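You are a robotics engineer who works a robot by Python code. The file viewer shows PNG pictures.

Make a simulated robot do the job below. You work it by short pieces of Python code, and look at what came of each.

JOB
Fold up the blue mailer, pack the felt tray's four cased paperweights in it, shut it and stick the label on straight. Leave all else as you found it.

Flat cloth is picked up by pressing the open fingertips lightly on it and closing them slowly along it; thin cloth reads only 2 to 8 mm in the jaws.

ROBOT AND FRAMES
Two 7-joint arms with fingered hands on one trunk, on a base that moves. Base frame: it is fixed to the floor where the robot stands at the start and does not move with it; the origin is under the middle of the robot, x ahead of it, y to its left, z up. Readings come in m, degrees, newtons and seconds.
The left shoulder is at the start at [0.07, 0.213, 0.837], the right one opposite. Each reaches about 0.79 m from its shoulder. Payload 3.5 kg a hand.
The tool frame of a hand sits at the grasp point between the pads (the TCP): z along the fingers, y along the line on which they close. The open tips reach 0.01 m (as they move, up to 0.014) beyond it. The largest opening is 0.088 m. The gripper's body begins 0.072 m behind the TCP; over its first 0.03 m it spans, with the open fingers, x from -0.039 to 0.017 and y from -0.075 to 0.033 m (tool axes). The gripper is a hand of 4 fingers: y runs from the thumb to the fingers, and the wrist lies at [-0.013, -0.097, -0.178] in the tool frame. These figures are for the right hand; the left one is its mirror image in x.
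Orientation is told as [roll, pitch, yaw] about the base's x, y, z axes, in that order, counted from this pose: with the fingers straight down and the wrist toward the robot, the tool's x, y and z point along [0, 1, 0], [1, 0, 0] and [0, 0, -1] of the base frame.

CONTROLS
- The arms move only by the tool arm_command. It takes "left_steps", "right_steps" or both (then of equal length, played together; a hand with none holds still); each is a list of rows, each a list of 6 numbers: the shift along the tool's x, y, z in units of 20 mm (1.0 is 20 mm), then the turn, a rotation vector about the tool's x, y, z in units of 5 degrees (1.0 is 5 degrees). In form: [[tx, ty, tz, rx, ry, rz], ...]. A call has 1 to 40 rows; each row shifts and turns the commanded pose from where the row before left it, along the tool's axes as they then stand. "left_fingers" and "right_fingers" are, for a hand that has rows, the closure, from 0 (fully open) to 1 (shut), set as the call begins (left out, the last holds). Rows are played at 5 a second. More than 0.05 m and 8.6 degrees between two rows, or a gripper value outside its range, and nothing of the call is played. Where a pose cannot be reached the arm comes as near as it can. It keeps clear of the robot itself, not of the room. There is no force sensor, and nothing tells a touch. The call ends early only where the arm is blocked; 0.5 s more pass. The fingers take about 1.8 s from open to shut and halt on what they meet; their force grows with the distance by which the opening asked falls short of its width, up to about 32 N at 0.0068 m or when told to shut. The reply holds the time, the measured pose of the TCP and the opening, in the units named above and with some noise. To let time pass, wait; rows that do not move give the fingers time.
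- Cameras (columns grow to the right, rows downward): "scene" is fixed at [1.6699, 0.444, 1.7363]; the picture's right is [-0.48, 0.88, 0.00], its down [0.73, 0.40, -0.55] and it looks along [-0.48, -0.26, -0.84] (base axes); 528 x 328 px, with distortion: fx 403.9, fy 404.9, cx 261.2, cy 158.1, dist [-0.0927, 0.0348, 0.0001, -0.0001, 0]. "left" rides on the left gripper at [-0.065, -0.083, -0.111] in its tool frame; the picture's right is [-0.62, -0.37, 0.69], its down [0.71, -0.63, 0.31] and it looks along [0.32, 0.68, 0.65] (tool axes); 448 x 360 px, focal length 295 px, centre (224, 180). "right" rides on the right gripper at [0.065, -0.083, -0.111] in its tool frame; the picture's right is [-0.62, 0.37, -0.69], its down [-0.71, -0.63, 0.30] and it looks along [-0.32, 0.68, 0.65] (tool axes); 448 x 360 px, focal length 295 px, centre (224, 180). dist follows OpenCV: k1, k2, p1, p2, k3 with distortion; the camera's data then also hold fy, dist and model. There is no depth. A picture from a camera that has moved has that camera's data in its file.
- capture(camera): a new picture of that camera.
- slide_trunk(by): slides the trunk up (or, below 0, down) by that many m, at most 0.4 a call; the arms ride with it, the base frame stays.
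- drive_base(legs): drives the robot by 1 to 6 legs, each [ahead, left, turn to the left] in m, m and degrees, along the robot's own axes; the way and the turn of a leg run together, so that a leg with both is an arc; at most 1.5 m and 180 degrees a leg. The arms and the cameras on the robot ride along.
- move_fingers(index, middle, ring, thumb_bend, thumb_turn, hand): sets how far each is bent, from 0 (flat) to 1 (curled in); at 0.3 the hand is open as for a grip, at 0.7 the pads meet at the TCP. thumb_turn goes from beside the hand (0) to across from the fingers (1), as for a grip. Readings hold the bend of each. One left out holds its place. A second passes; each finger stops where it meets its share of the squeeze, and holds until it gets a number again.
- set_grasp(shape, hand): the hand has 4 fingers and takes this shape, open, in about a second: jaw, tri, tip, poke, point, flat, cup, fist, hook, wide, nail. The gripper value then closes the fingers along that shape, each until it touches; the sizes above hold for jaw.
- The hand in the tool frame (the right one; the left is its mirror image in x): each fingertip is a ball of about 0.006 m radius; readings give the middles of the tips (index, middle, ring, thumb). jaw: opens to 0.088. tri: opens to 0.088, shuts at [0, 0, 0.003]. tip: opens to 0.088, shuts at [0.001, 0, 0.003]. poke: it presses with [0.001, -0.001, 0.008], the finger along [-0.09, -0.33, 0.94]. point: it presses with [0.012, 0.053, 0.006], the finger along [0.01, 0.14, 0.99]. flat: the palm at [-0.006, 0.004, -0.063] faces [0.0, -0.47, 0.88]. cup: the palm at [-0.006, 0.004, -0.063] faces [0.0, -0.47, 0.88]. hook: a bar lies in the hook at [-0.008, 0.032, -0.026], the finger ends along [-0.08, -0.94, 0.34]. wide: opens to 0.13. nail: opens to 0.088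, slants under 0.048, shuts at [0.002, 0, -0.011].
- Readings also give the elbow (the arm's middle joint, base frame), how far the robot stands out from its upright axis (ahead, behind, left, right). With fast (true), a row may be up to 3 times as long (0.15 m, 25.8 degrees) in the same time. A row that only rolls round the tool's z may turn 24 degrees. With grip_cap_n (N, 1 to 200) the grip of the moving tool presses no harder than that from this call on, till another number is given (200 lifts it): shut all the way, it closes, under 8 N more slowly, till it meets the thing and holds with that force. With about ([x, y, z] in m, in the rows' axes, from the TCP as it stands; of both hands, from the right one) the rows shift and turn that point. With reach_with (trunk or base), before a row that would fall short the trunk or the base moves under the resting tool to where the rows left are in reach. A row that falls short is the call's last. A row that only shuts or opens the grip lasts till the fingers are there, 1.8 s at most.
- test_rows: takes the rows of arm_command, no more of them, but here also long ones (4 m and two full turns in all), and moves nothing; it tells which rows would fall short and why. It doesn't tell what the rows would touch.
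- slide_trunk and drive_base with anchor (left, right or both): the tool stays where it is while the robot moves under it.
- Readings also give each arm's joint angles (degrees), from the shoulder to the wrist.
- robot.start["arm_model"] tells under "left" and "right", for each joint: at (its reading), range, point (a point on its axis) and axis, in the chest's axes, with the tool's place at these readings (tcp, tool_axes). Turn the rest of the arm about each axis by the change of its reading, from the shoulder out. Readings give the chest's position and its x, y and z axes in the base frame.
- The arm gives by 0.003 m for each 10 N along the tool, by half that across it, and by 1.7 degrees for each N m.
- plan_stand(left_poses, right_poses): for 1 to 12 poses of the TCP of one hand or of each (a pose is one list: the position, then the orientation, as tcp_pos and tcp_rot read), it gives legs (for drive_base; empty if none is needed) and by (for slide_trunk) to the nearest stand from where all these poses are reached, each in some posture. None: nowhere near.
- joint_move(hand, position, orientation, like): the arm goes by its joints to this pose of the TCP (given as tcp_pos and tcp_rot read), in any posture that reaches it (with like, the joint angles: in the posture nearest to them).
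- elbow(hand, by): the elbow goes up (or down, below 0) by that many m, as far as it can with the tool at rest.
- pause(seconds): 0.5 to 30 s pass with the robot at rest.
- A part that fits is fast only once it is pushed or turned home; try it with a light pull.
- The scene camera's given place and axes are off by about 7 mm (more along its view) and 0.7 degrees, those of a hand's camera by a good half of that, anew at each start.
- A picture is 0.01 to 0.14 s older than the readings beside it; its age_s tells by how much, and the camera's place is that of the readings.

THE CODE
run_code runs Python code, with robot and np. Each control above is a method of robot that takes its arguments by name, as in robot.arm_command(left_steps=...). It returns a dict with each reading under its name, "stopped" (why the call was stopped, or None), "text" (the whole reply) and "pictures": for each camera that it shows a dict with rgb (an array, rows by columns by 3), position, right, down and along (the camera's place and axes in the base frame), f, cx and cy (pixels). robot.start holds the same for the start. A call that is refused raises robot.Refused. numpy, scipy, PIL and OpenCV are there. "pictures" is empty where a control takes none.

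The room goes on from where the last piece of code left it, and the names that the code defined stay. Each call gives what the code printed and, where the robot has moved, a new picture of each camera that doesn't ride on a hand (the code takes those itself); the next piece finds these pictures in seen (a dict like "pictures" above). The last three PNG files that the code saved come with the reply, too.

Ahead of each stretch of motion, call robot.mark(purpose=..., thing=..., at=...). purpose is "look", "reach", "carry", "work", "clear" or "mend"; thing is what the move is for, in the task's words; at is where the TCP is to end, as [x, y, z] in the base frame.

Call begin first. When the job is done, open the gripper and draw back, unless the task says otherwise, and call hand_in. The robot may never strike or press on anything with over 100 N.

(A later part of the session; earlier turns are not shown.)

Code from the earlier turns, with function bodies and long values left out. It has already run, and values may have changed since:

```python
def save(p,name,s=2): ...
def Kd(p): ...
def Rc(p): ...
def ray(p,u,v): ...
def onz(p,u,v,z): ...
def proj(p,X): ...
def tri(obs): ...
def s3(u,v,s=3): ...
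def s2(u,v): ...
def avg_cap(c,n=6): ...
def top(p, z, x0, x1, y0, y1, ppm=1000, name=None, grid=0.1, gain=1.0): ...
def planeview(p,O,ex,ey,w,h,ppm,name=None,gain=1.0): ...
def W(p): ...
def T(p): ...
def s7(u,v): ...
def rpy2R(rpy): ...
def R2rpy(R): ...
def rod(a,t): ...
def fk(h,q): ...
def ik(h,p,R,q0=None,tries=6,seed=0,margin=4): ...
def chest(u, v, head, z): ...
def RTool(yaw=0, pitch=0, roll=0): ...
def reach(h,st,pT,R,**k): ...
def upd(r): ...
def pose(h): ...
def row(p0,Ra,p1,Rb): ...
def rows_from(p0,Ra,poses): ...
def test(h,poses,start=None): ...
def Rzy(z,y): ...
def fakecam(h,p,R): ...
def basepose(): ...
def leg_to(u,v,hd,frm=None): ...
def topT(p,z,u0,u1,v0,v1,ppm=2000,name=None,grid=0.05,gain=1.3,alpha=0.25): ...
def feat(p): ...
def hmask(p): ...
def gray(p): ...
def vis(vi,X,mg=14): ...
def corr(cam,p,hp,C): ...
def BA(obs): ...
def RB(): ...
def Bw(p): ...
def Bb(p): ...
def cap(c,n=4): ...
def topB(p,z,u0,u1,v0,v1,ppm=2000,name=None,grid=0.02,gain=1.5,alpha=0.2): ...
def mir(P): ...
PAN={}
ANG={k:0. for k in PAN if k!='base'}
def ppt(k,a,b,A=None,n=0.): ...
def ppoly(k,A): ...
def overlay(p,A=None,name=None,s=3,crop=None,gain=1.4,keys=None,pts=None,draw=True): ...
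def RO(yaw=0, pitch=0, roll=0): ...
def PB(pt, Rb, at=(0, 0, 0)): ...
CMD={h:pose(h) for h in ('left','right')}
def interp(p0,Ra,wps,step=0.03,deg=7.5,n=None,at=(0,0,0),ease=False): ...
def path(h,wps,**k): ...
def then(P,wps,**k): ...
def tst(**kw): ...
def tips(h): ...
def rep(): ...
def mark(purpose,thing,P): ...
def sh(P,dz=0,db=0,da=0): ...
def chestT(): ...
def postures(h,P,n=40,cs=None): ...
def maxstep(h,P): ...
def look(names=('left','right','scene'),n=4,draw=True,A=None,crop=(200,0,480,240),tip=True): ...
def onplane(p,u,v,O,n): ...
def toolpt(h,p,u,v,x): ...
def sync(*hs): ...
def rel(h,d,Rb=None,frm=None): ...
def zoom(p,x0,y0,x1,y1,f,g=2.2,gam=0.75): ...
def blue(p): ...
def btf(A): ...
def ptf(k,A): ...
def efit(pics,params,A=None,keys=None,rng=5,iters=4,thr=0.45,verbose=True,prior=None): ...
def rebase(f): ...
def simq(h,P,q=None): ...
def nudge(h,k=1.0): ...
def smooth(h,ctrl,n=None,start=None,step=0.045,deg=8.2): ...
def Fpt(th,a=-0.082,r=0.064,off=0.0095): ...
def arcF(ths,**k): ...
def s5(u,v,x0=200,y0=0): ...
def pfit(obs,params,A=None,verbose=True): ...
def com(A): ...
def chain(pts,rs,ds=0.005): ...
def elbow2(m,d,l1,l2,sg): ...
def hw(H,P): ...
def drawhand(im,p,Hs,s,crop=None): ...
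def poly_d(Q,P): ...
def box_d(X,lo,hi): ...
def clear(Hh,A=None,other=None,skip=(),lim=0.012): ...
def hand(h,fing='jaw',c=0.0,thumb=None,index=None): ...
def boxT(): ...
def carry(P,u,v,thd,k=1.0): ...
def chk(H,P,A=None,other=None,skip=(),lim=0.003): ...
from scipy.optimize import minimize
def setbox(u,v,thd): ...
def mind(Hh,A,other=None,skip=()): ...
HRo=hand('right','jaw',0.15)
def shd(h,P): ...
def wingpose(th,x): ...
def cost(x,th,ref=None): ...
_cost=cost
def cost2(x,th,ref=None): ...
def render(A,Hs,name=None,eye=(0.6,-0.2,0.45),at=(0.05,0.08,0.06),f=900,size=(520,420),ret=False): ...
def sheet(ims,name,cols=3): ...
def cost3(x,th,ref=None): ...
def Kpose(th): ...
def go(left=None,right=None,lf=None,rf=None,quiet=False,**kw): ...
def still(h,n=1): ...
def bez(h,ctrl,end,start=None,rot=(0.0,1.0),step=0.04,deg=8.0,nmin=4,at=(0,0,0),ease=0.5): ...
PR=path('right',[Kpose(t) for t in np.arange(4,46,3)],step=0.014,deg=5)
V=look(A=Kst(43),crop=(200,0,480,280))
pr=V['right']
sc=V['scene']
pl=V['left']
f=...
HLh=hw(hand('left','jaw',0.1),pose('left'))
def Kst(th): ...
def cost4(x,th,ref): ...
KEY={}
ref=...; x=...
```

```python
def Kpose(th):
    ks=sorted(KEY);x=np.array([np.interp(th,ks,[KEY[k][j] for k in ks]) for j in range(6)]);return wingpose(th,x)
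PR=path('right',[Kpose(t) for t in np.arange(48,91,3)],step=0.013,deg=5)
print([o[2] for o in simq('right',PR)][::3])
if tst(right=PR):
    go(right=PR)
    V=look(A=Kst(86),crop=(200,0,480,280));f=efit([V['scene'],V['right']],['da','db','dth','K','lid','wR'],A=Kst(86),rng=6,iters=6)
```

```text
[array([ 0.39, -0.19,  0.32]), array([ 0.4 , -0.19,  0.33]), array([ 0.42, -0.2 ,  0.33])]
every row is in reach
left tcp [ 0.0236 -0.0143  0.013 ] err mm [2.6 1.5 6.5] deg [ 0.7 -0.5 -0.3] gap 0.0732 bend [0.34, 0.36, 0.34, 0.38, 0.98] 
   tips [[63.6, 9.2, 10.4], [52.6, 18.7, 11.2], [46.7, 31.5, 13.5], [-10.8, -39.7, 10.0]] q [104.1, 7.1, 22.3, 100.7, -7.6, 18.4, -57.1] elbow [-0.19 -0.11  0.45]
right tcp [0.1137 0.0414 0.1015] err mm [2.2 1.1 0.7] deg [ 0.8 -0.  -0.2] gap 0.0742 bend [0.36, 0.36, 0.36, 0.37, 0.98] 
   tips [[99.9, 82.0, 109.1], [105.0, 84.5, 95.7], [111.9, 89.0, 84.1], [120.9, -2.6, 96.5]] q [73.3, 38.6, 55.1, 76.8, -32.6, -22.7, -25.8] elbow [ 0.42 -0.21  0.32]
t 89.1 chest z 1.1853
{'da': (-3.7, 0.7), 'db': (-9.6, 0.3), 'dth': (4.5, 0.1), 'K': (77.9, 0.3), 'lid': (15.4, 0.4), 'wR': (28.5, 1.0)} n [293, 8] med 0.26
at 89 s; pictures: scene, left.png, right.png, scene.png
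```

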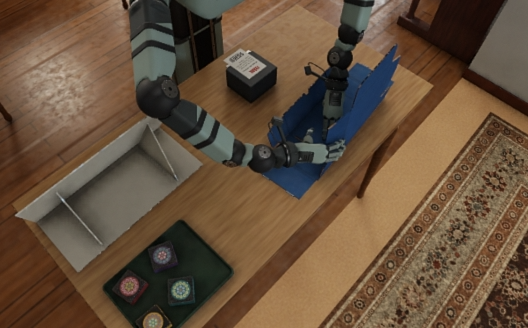

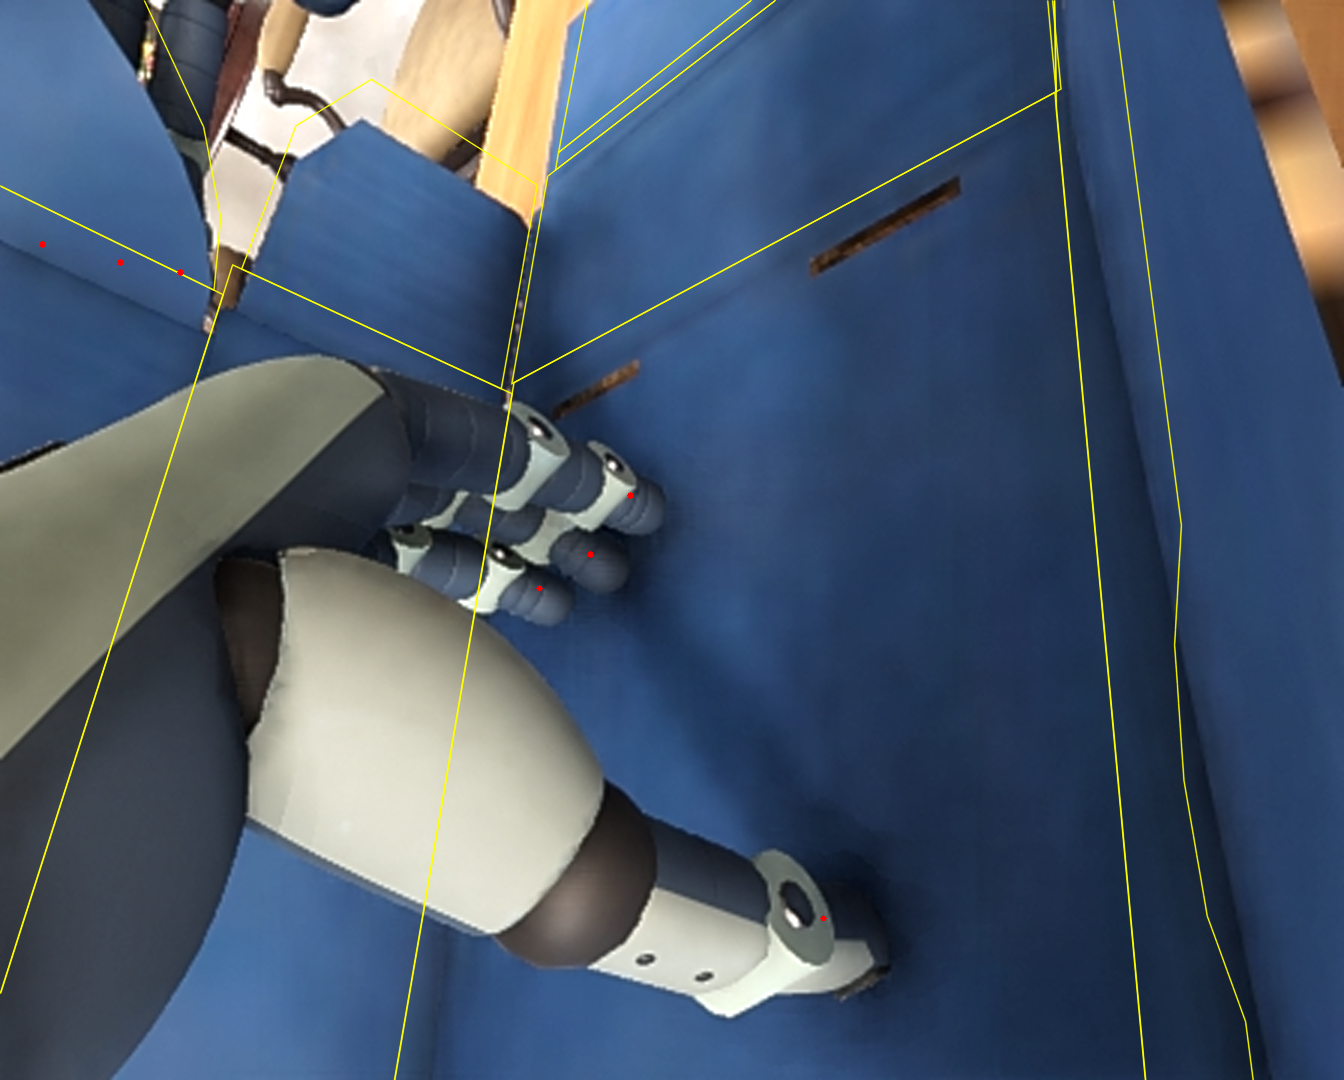

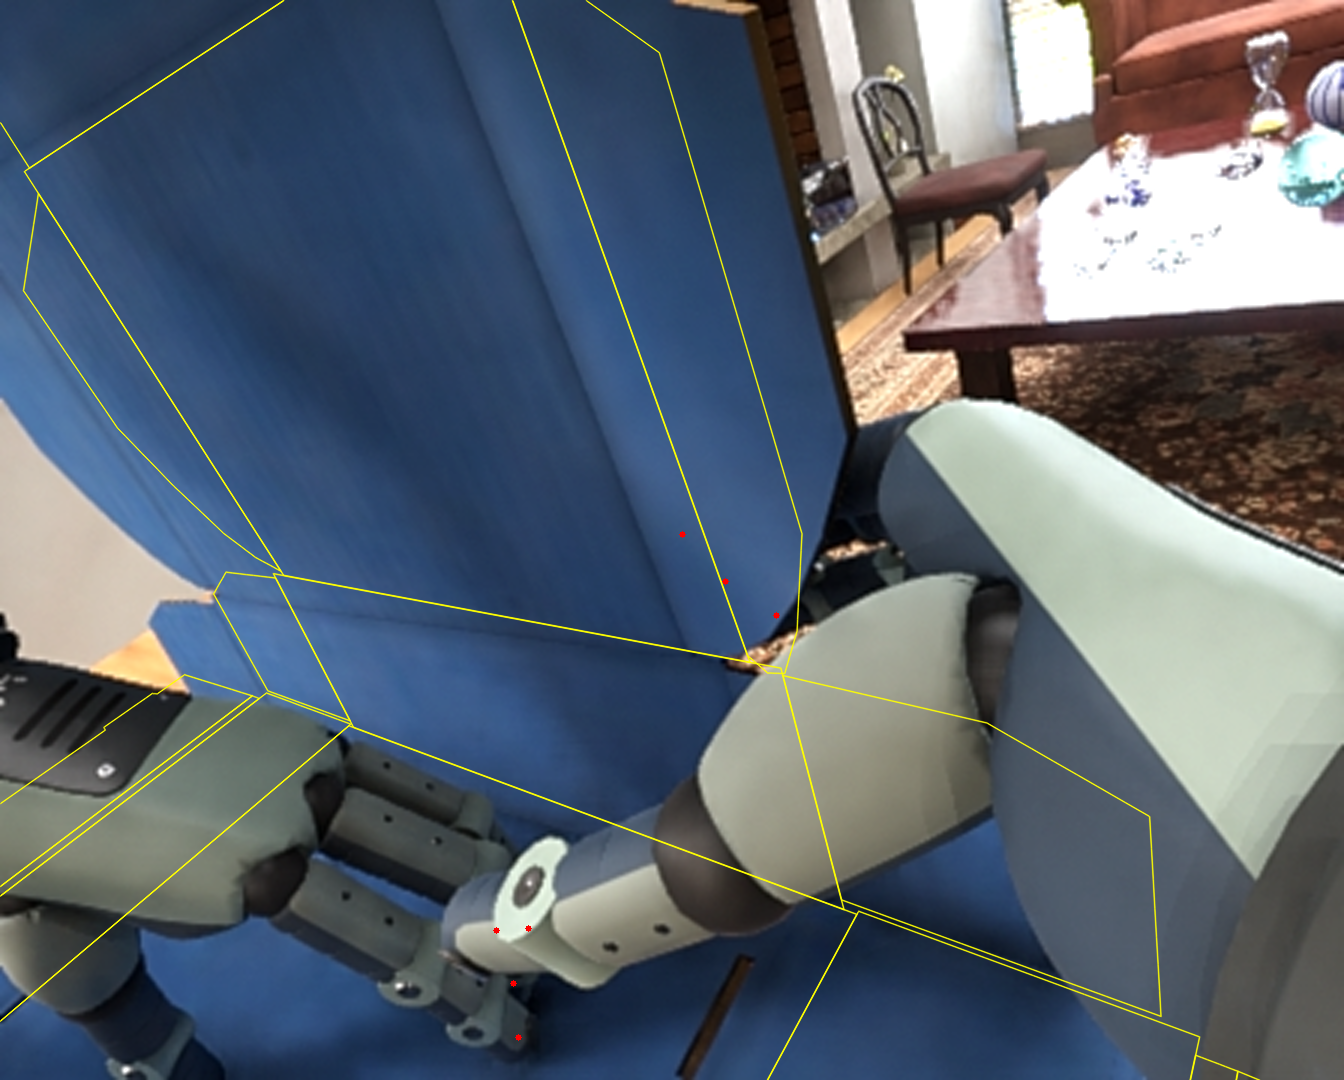

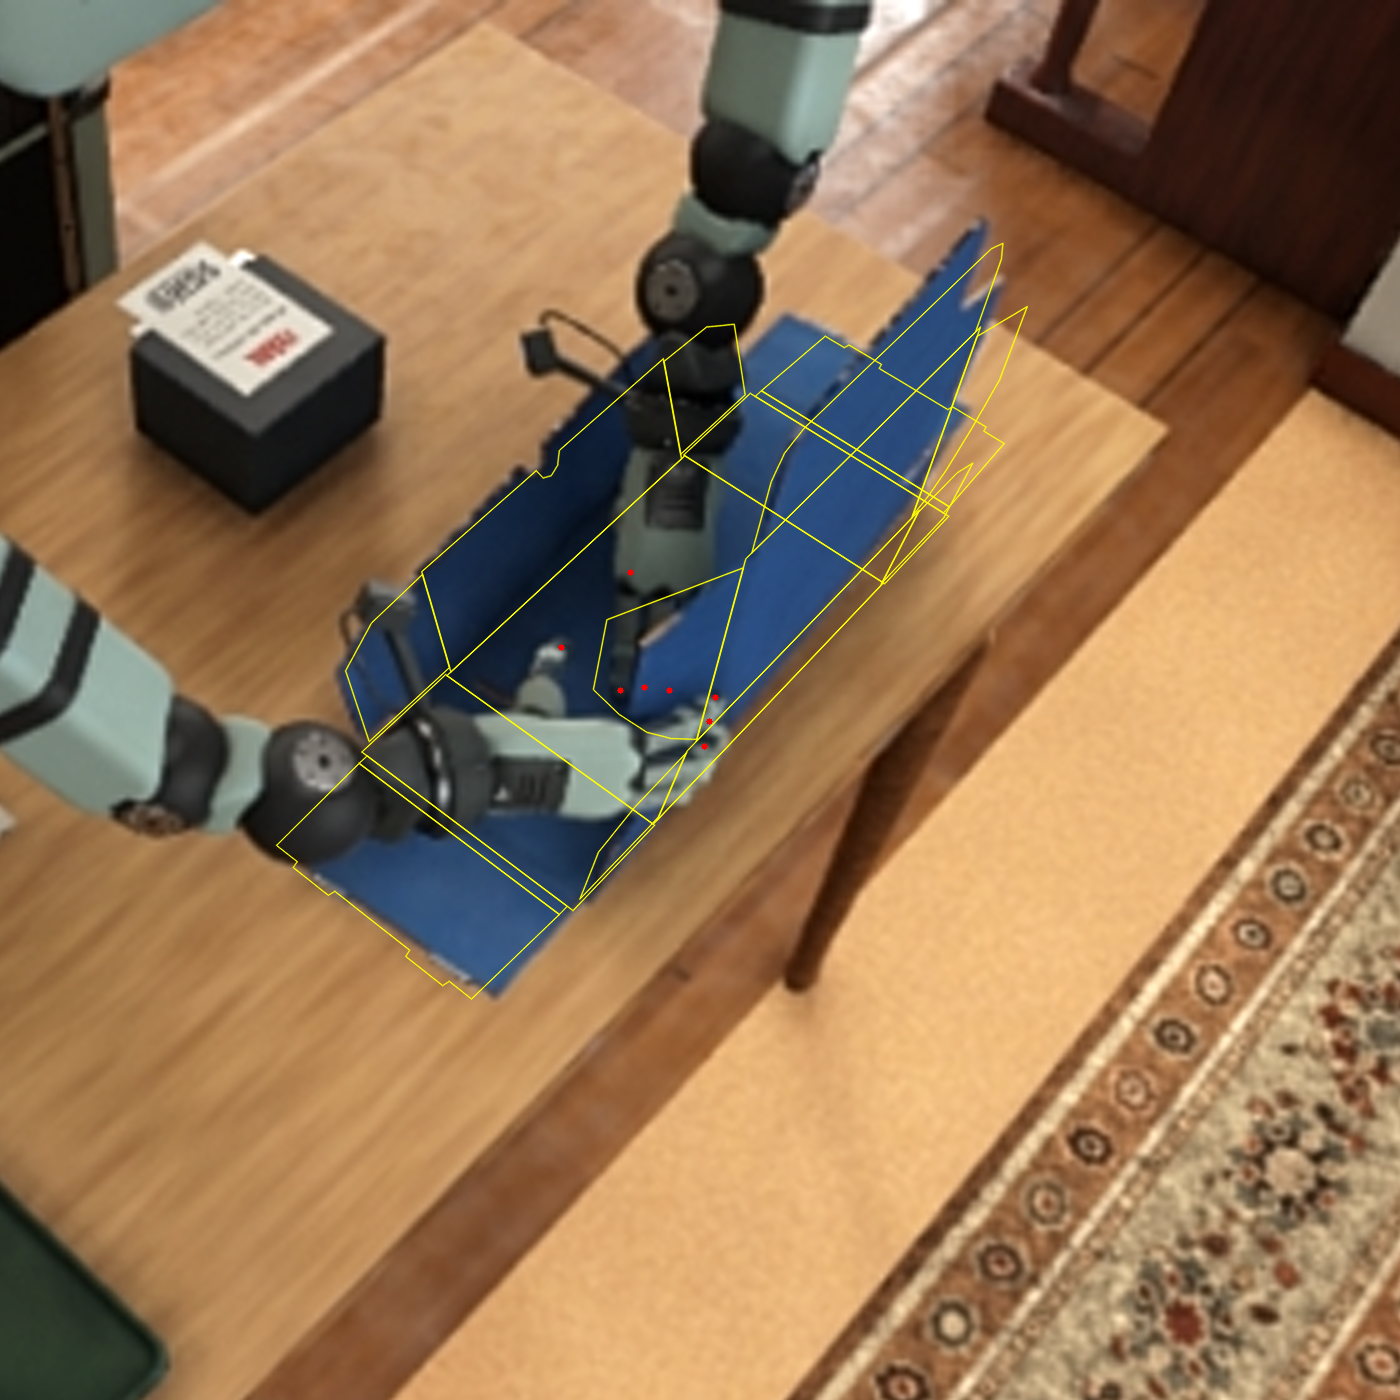

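```python
rebase(f)
def Kst(th): return {**ANG,'K':th,'wR':16,'lid':4}
e=wingpose(36,np.array([0,-16,70,112,178,22.]))
PR=path('right',[wingpose(66,KEY[75]+[0,0,0,3,0,3]),wingpose(50,KEY[60]+[0,0,0,8,0,8]),e],step=0.016,deg=5)
print(clear(hw(HRo,e),Kst(38),lim=0.012),shd('right',e))
if tst(right=PR):
    mark('mend','blue mailer (back wall: ease off to hold anew)',PR);go(right=PR)
    V=look(A=Kst(40),crop=(200,0,480,280));f=efit([V['scene'],V['right']],['da','db','dth','K','lid','wR'],A=Kst(40),rng=8,iters=6)
```

```text
{'index-wR': 11.6} 0.5685751171107399
every row is in reach
left tcp [ 0.028  -0.0069  0.0119] err mm [3.8 1.2 5.4] deg [ 0.7 -0.4 -0.5] gap 0.0753 bend [0.34, 0.32, 0.34, 0.41, 0.98] 
   tips [[69.8, 13.1, 9.2], [64.0, 26.3, 9.8], [54.8, 36.7, 12.3], [-9.7, -30.6, 9.7]] q [104.1, 6.8, 22.4, 100.3, -7.3, 18.1, -56.8] elbow [-0.19 -0.09  0.45]
right tcp [0.1197 0.1288 0.0533] err mm [ 1.1 -0.7 -2.1] deg [0.2 0.3 0.1] gap 0.0733 bend [0.36, 0.36, 0.36, 0.37, 0.98] 
   tips [[115.9, 171.8, 45.1], [119.6, 167.5, 31.6], [127.3, 166.1, 19.7], [118.3, 85.6, 65.2]] q [68.6, 20.8, 61.3, 42.6, -16.8, -34.5, -3.2] elbow [ 0.33 -0.2   0.29]
t 91.0 chest z 1.1851
{'da': (-1.0, 0.7), 'db': (0.1, 0.3), 'dth': (-0.4, 0.1), 'K': (35.3, 0.8), 'lid': (21.5, 1.3), 'wR': (-30.7, 2.7)} n [148, 15] med 0.52
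at 91 s; pictures: scene, left.png, right.png, scene.png
```

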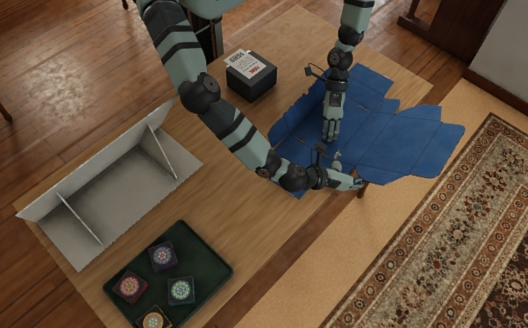

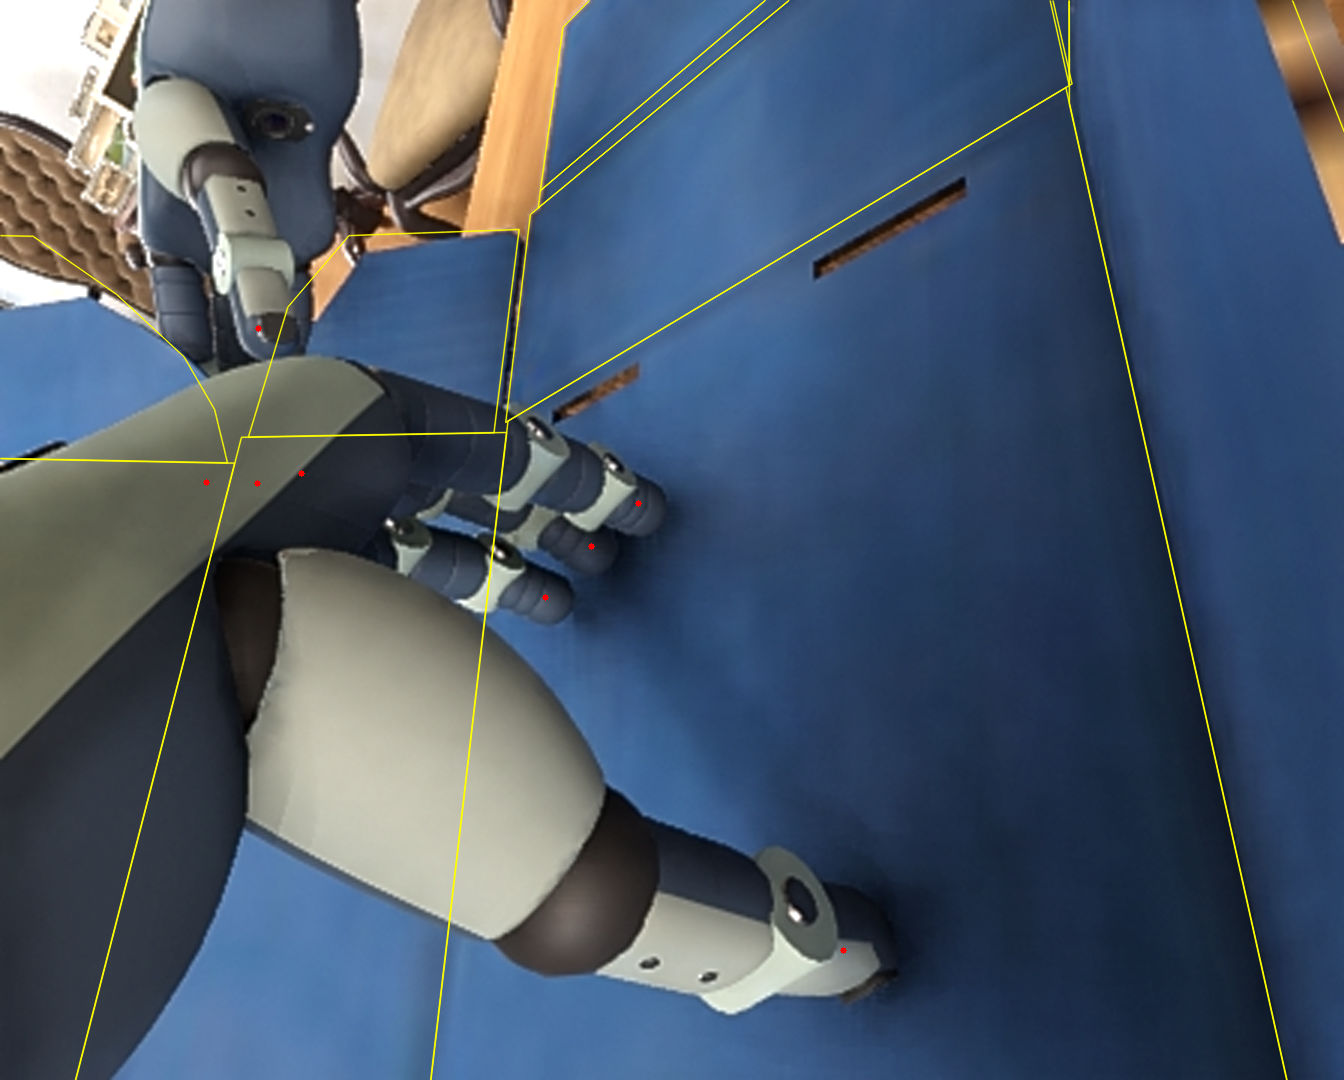

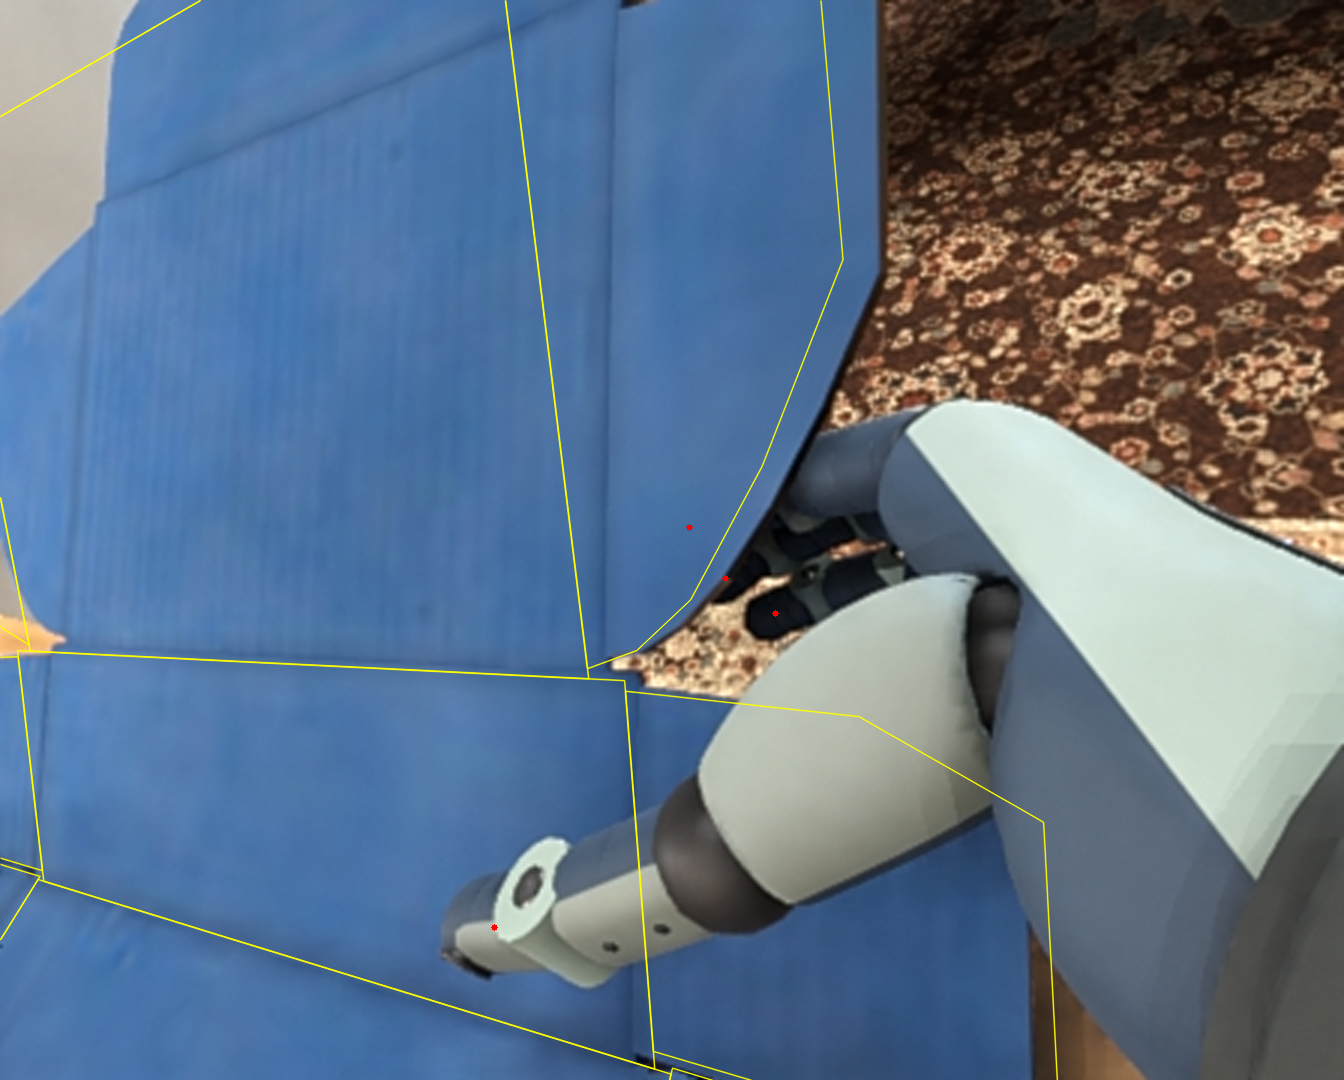

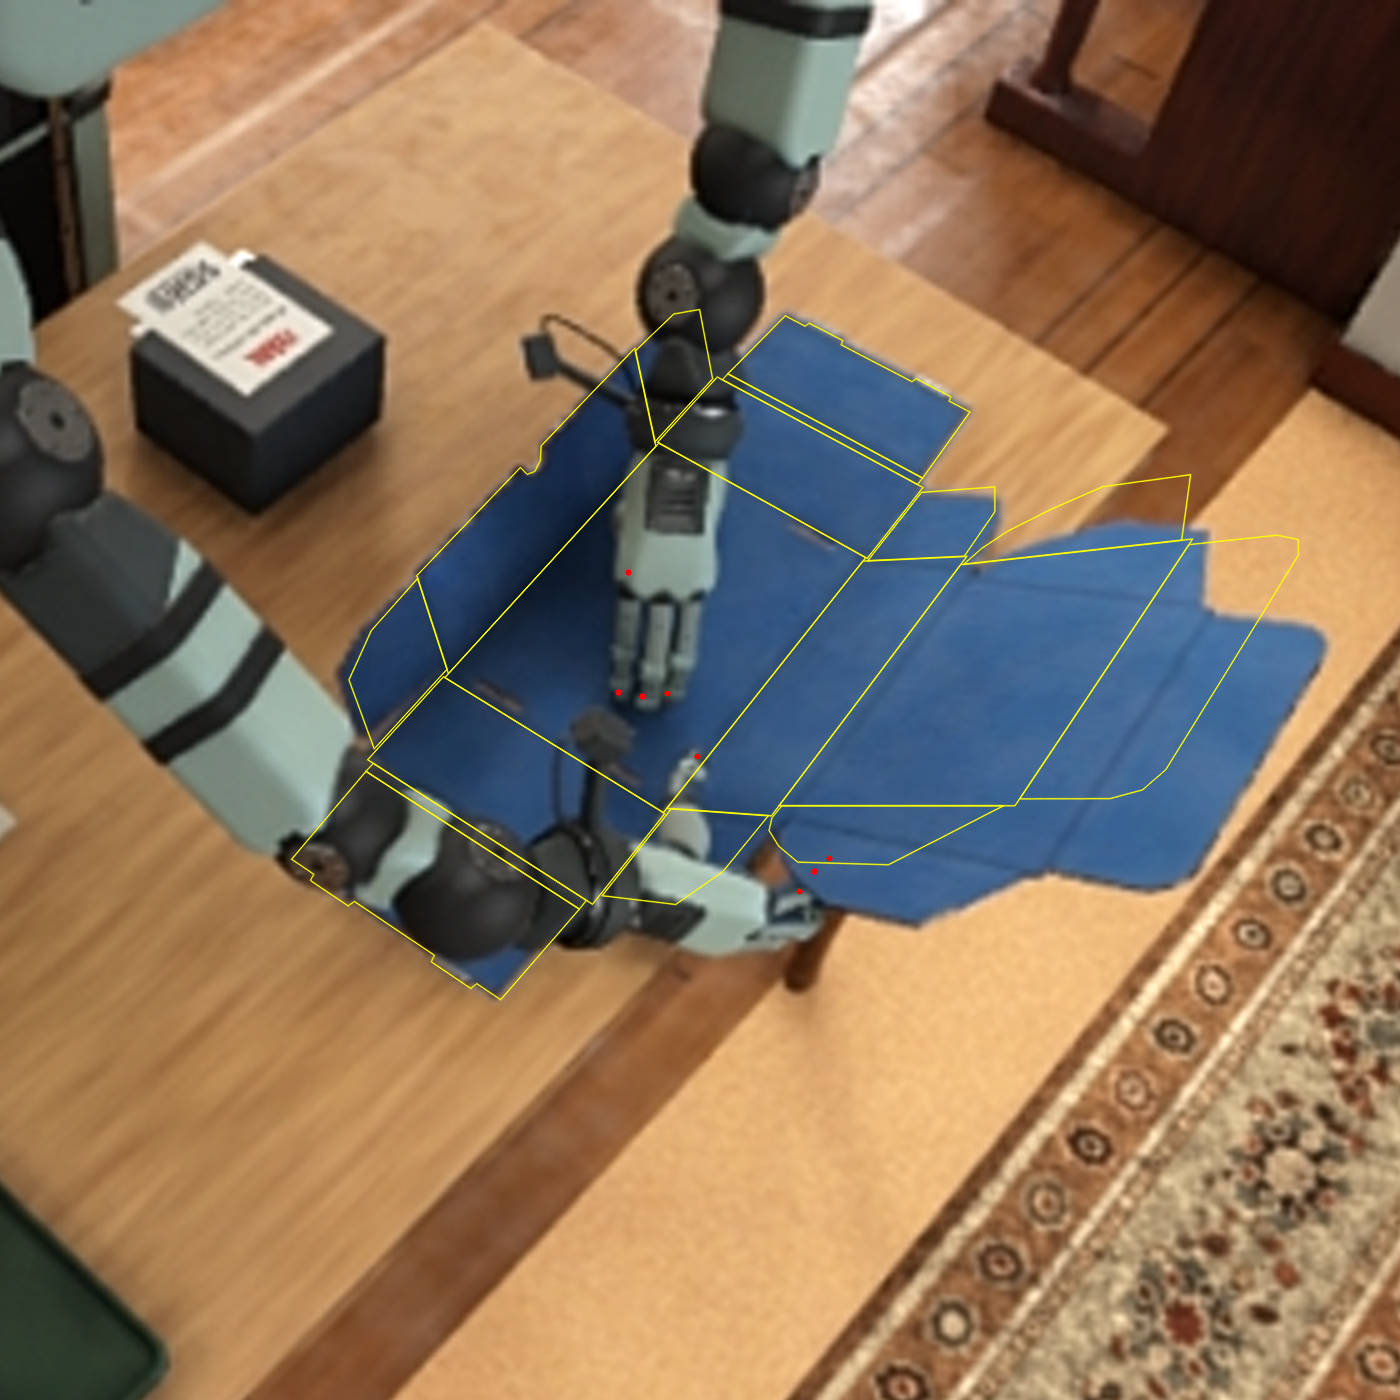

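```python
import inspect
print(ANG)
print(PAN)
rep()
V=look(['left','right','scene'],draw=False)
```

```text
{'F': 68.0, 'K': 0.0, 'lid': -2.0, 'tuck': 0.0, 'eBR': 0.0, 'eFR': 0.0, 'oR': 0.0, 'sR': 0.0, 'iR': 0.0, 'wR': 0.0, 'eBL': 0.0, 'eFL': 0.0, 'oL': 0.0, 'sL': 0.0, 'iL': 0.0, 'wL': 0.0}
{'base': (None, None, [(-0.1188, -0.076), (0.1188, -0.076), (0.1188, 0.076), (-0.1188, 0.076)]), 'F': ('base', ((0, -0.076), (-1, 0)), [(-0.1152, -0.076), (0.1152, -0.076), (0.1152, -0.151), (0.011, -0.151), (0.007, -0.143), (0, -0.14), (-0.007, -0.143), (-0.011, -0.151), (-0.1152, -0.151)]), 'K': ('base', ((0, 0.076), (1, 0)), [(-0.1152, 0.076), (0.1152, 0.076), (0.1152, 0.151), (-0.1152, 0.151)]), 'lid': ('K', ((0, 0.151), (1, 0)), [(-0.107, 0.151), (0.107, 0.151), (0.107, 0.3005), (-0.107, 0.3005)]), 'tuck': ('lid', ((0, 0.3005), (1, 0)), [(-0.102, 0.3005), (0.102, 0.3005), (0.102, 0.35), (0.096, 0.364), (0.082, 0.3695), (-0.082, 0.3695), (-0.096, 0.364), (-0.102, 0.35)]), 'eBR': ('K', ((0.1152, 0), (0, -1)), [(0.1152, 0.0795), (0.187, 0.0795), (0.187, 0.133), (0.16, 0.147), (0.1152, 0.149)]), 'eFR': ('F', ((0.1152, 0), (0, -1)), [(0.1152, -0.0795), (0.187, -0.0795), (0.187, -0.133), (0.16, -0.147), (0.1152, -0.149)]), 'oR': ('base', ((0.1188, 0), (0, -1)), [(0.1188, -0.077), (0.1935, -0.077), (0.1935, 0.077), (0.1188, 0.077)]), 'sR': ('oR', ((0.1935, 0), (0, -1)), [(0.1935, -0.073), (0.2005, -0.073), (0.2005, 0.073), (0.1935, 0.073)]), 'iR': ('sR', ((0.2005, 0), (0, -1)), [(0.2005, -0.073), (0.2727, -0.0705), (0.2727, -0.055), (0.277, -0.054), (0.277, -0.028), (0.2727, -0.027), (0.2727, 0.027), (0.277, 0.028), (0.277, 0.054), (0.2727, 0.055), (0.2727, 0.0705), (0.2005, 0.073)]), 'wR': ('lid', ((0.107, 0), (0, -1)), [(0.107, 0.153), (0.122, 0.158), (0.137, 0.168), (0.155, 0.189),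 (0.172, 0.215), (0.172, 0.271), (0.107, 0.294)]), 'eBL': ('K', ((-0.1152, 0), (0, 1)), [(-0.1152, 0.0795), (-0.187, 0.0795), (-0.187, 0.133), (-0.16, 0.147), (-0.1152, 0.149)]), 'eFL': ('F', ((-0.1152, 0), (0, 1)), [(-0.1152, -0.0795), (-0.187, -0.0795), (-0.187, -0.133), (-0.16, -0.147), (-0.1152, -0.149)]), 'oL': ('base', ((-0.1188, 0), (0, 1)), [(-0.1188, -0.077), (-0.1935, -0.077), (-0.1935, 0.077), (-0.1188, 0.077)]), 'sL': ('oL', ((-0.1935, 0), (0, 1)), [(-0.1935, -0.073), (-0.2005, -0.073), (-0.2005, 0.073), (-0.1935, 0.073)]), 'iL': ('sL', ((-0.2005, 0), (0, 1)), [(-0.2005, -0.073), (-0.2727, -0.0705), (-0.2727, -0.055), (-0.277, -0.054), (-0.277, -0.028), (-0.2727, -0.027), (-0.2727, 0.027), (-0.277, 0.028), (-0.277, 0.054), (-0.2727, 0.055), (-0.2727, 0.0705), (-0.2005, 0.073)]), 'wL': ('lid', ((-0.107, 0), (0, 1)), [(-0.107, 0.153), (-0.122, 0.158), (-0.137, 0.168), (-0.155, 0.189), (-0.172, 0.215), (-0.172, 0.271), (-0.107, 0.294)])}
left tcp [ 0.028  -0.0069  0.0119] err mm [3.8 1.2 5.4] deg [ 0.7 -0.4 -0.5] gap 0.0753 bend [0.34, 0.32, 0.34, 0.41, 0.98] 
   tips [[69.8, 13.1, 9.2], [64.0, 26.3, 9.8], [54.8, 36.7, 12.3], [-9.7, -30.6, 9.7]] q [104.1, 6.8, 22.4, 100.3, -7.3, 18.1, -56.8] elbow [-0.19 -0.09  0.45]
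right tcp [0.1197 0.1288 0.0533] err mm [ 1.1 -0.7 -2.1] deg [0.2 0.3 0.1] gap 0.0733 bend [0.36, 0.36, 0.36, 0.37, 0.98] 
   tips [[115.9, 171.8, 45.1], [119.6, 167.5, 31.6], [127.3, 166.1, 19.7], [118.3, 85.6, 65.2]] q [68.6, 20.8, 61.3, 42.6, -16.8, -34.5, -3.2] elbow [ 0.33 -0.2   0.29]
t 91.0 chest z 1.1851
at 91 s; pictures: left.png, right.png, scene.png
```

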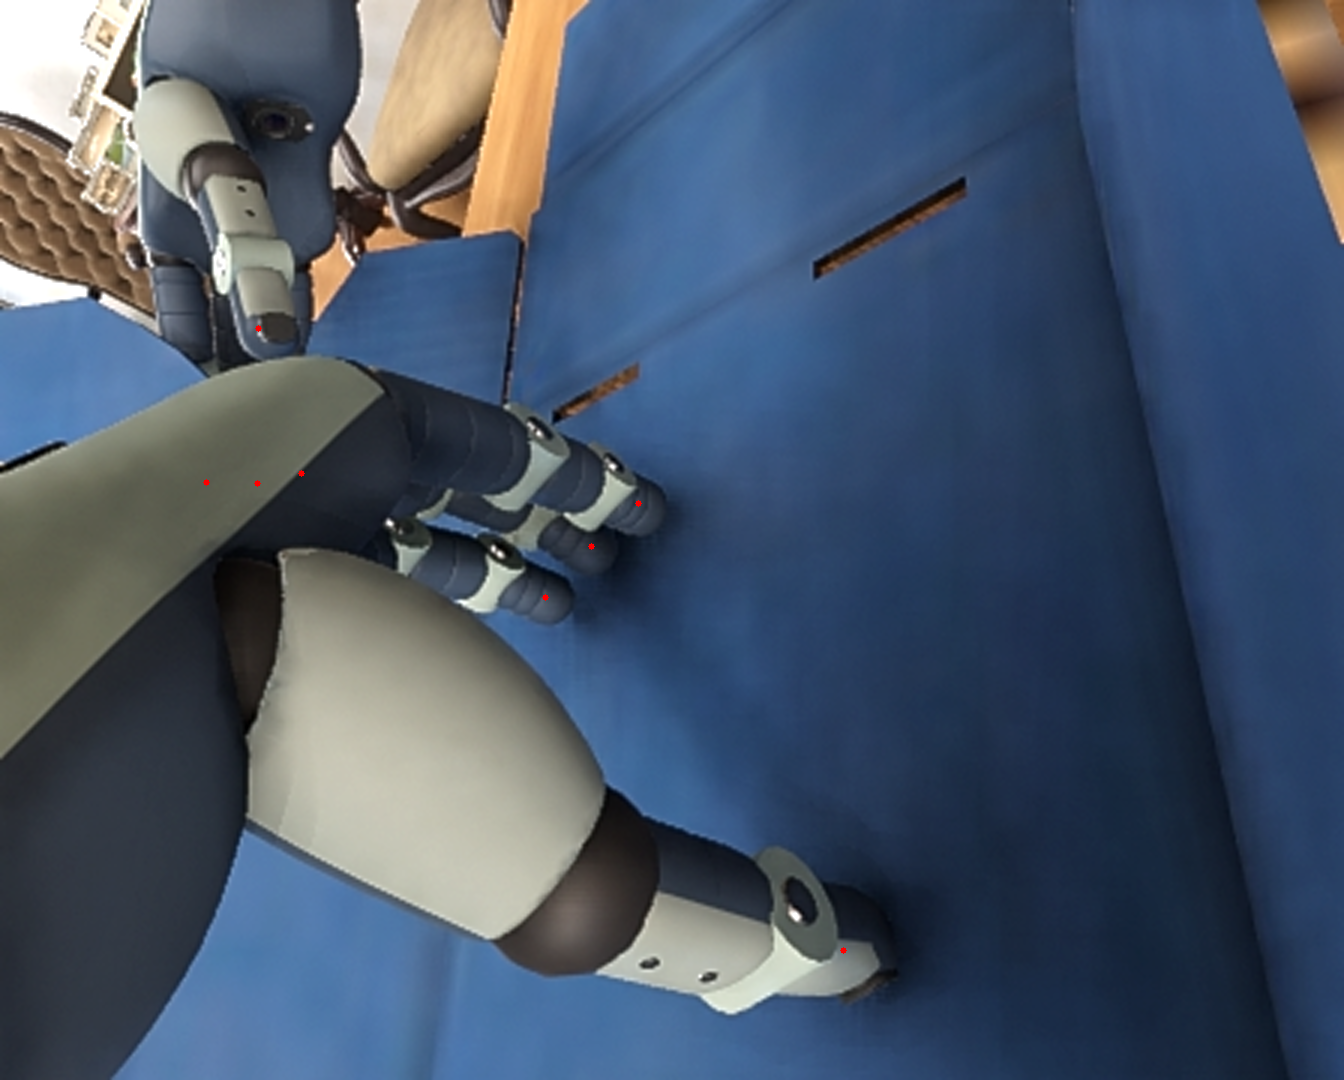

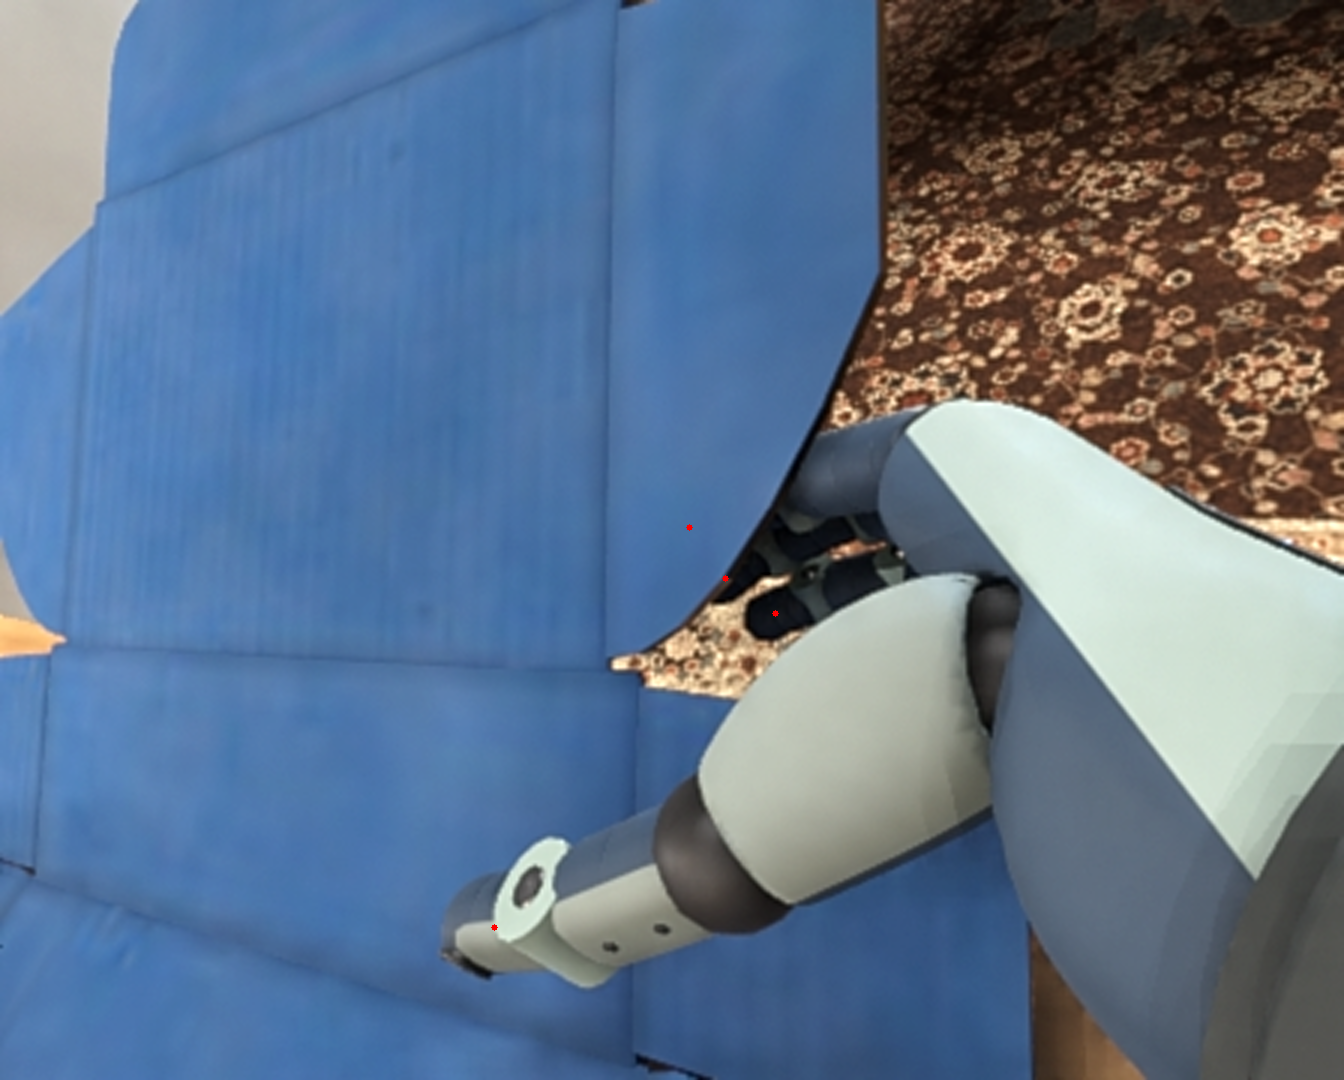

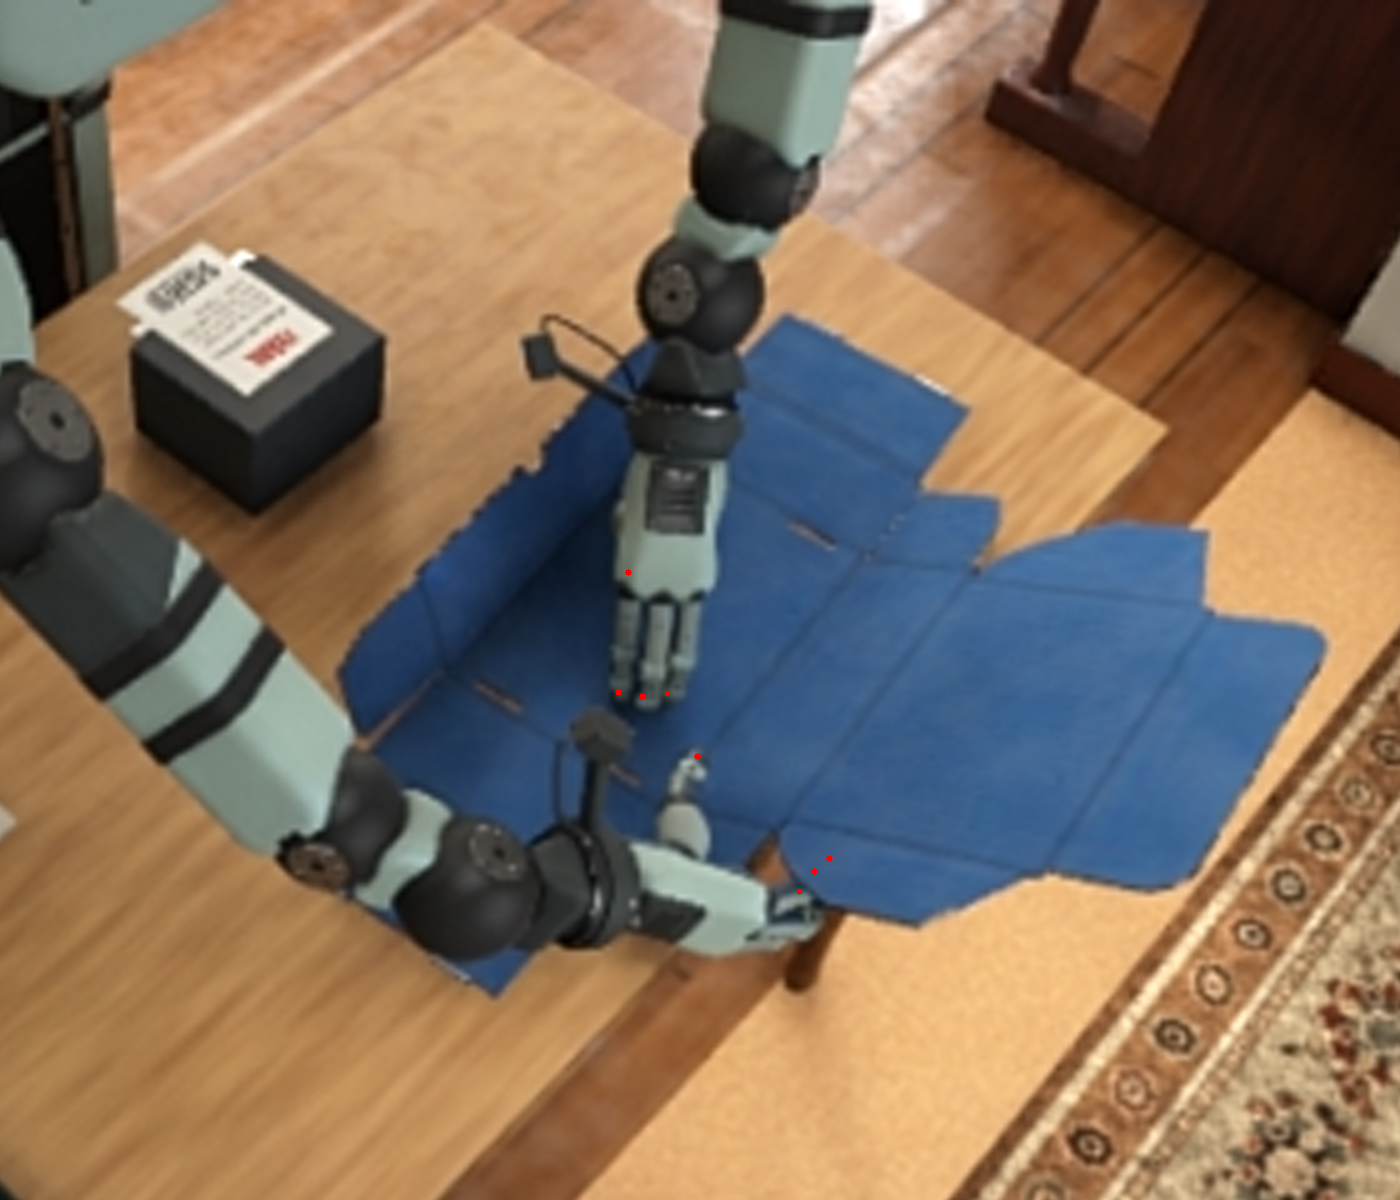

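```python
R_=V['right'];S_=V['scene']
obs=[(R_,'wR',(.172,.215),s3(882,272)),(R_,'lid',(-.107,.3005),s3(97,205)),(R_,'lid',(.107,.153),s3(610,660)),(R_,'lid',(-.107,.153),s3(65,638)),(R_,'lid',(.107,.3005),s3(618,5)),
(R_,'K',(.1152,.151),s3(640,674)),(R_,'K',(.1152,.076),s3(635,1062)),
(S_,'wL',(-.172,.271),s5(1208,533)),(S_,'wL',(-.172,.215),s5(1122,522)),(S_,'wR',(.172,.215),s5(920,926)),(S_,'lid',(.107,.3005),s5(1050,873)),(S_,'lid',(-.107,.3005),s5(1210,610)),(S_,'lid',(-.107,.153),s5(978,572))]
f=pfit(obs[:4]+obs[5:],['K','lid','wR','wL','da','db','dth'],A={'K':33})
A=dict(f)
f2=efit([V['right'],V['scene'],V['left']],['K','lid','wR','wL','tuck','F','eBR','eBL','da','db','dth'],A=A,rng=3)
for c in ['right','scene']:
    pass
V=look(['right','scene'],A={**ANG,**f2})
```

```text
{'K': 31.5, 'lid': -1.4, 'wR': 14.9, 'wL': -1.8, 'da': -3.6, 'db': 0.5, 'dth': -0.0} [-0.2, 2.5, 0.5, -0.1, -1.0, -0.5, -0.1, 0.3, 0.3, -1.4, 1.4, -0.1, 0.7, -0.2, -0.8, 0.2, -18.7, -5.4, -0.9, -0.2, 1.4, -0.9, -1.2, 0.9]
{'K': (32.6, 0.8), 'lid': (-2.6, 0.9), 'wR': (16.0, 0.9), 'wL': (-0.0, 1.4), 'tuck': (1.6, 1.3), 'F': (69.8, 0.5), 'eBR': (-0.9, 0.9), 'eBL': (-1.4, 1.1), 'da': (-1.3, 0.6), 'db': (-0.8, 0.3), 'dth': (-0.2, 0.1)} n [23, 180, 20] med 0.33
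at 91 s; pictures: right.png, scene.png
```

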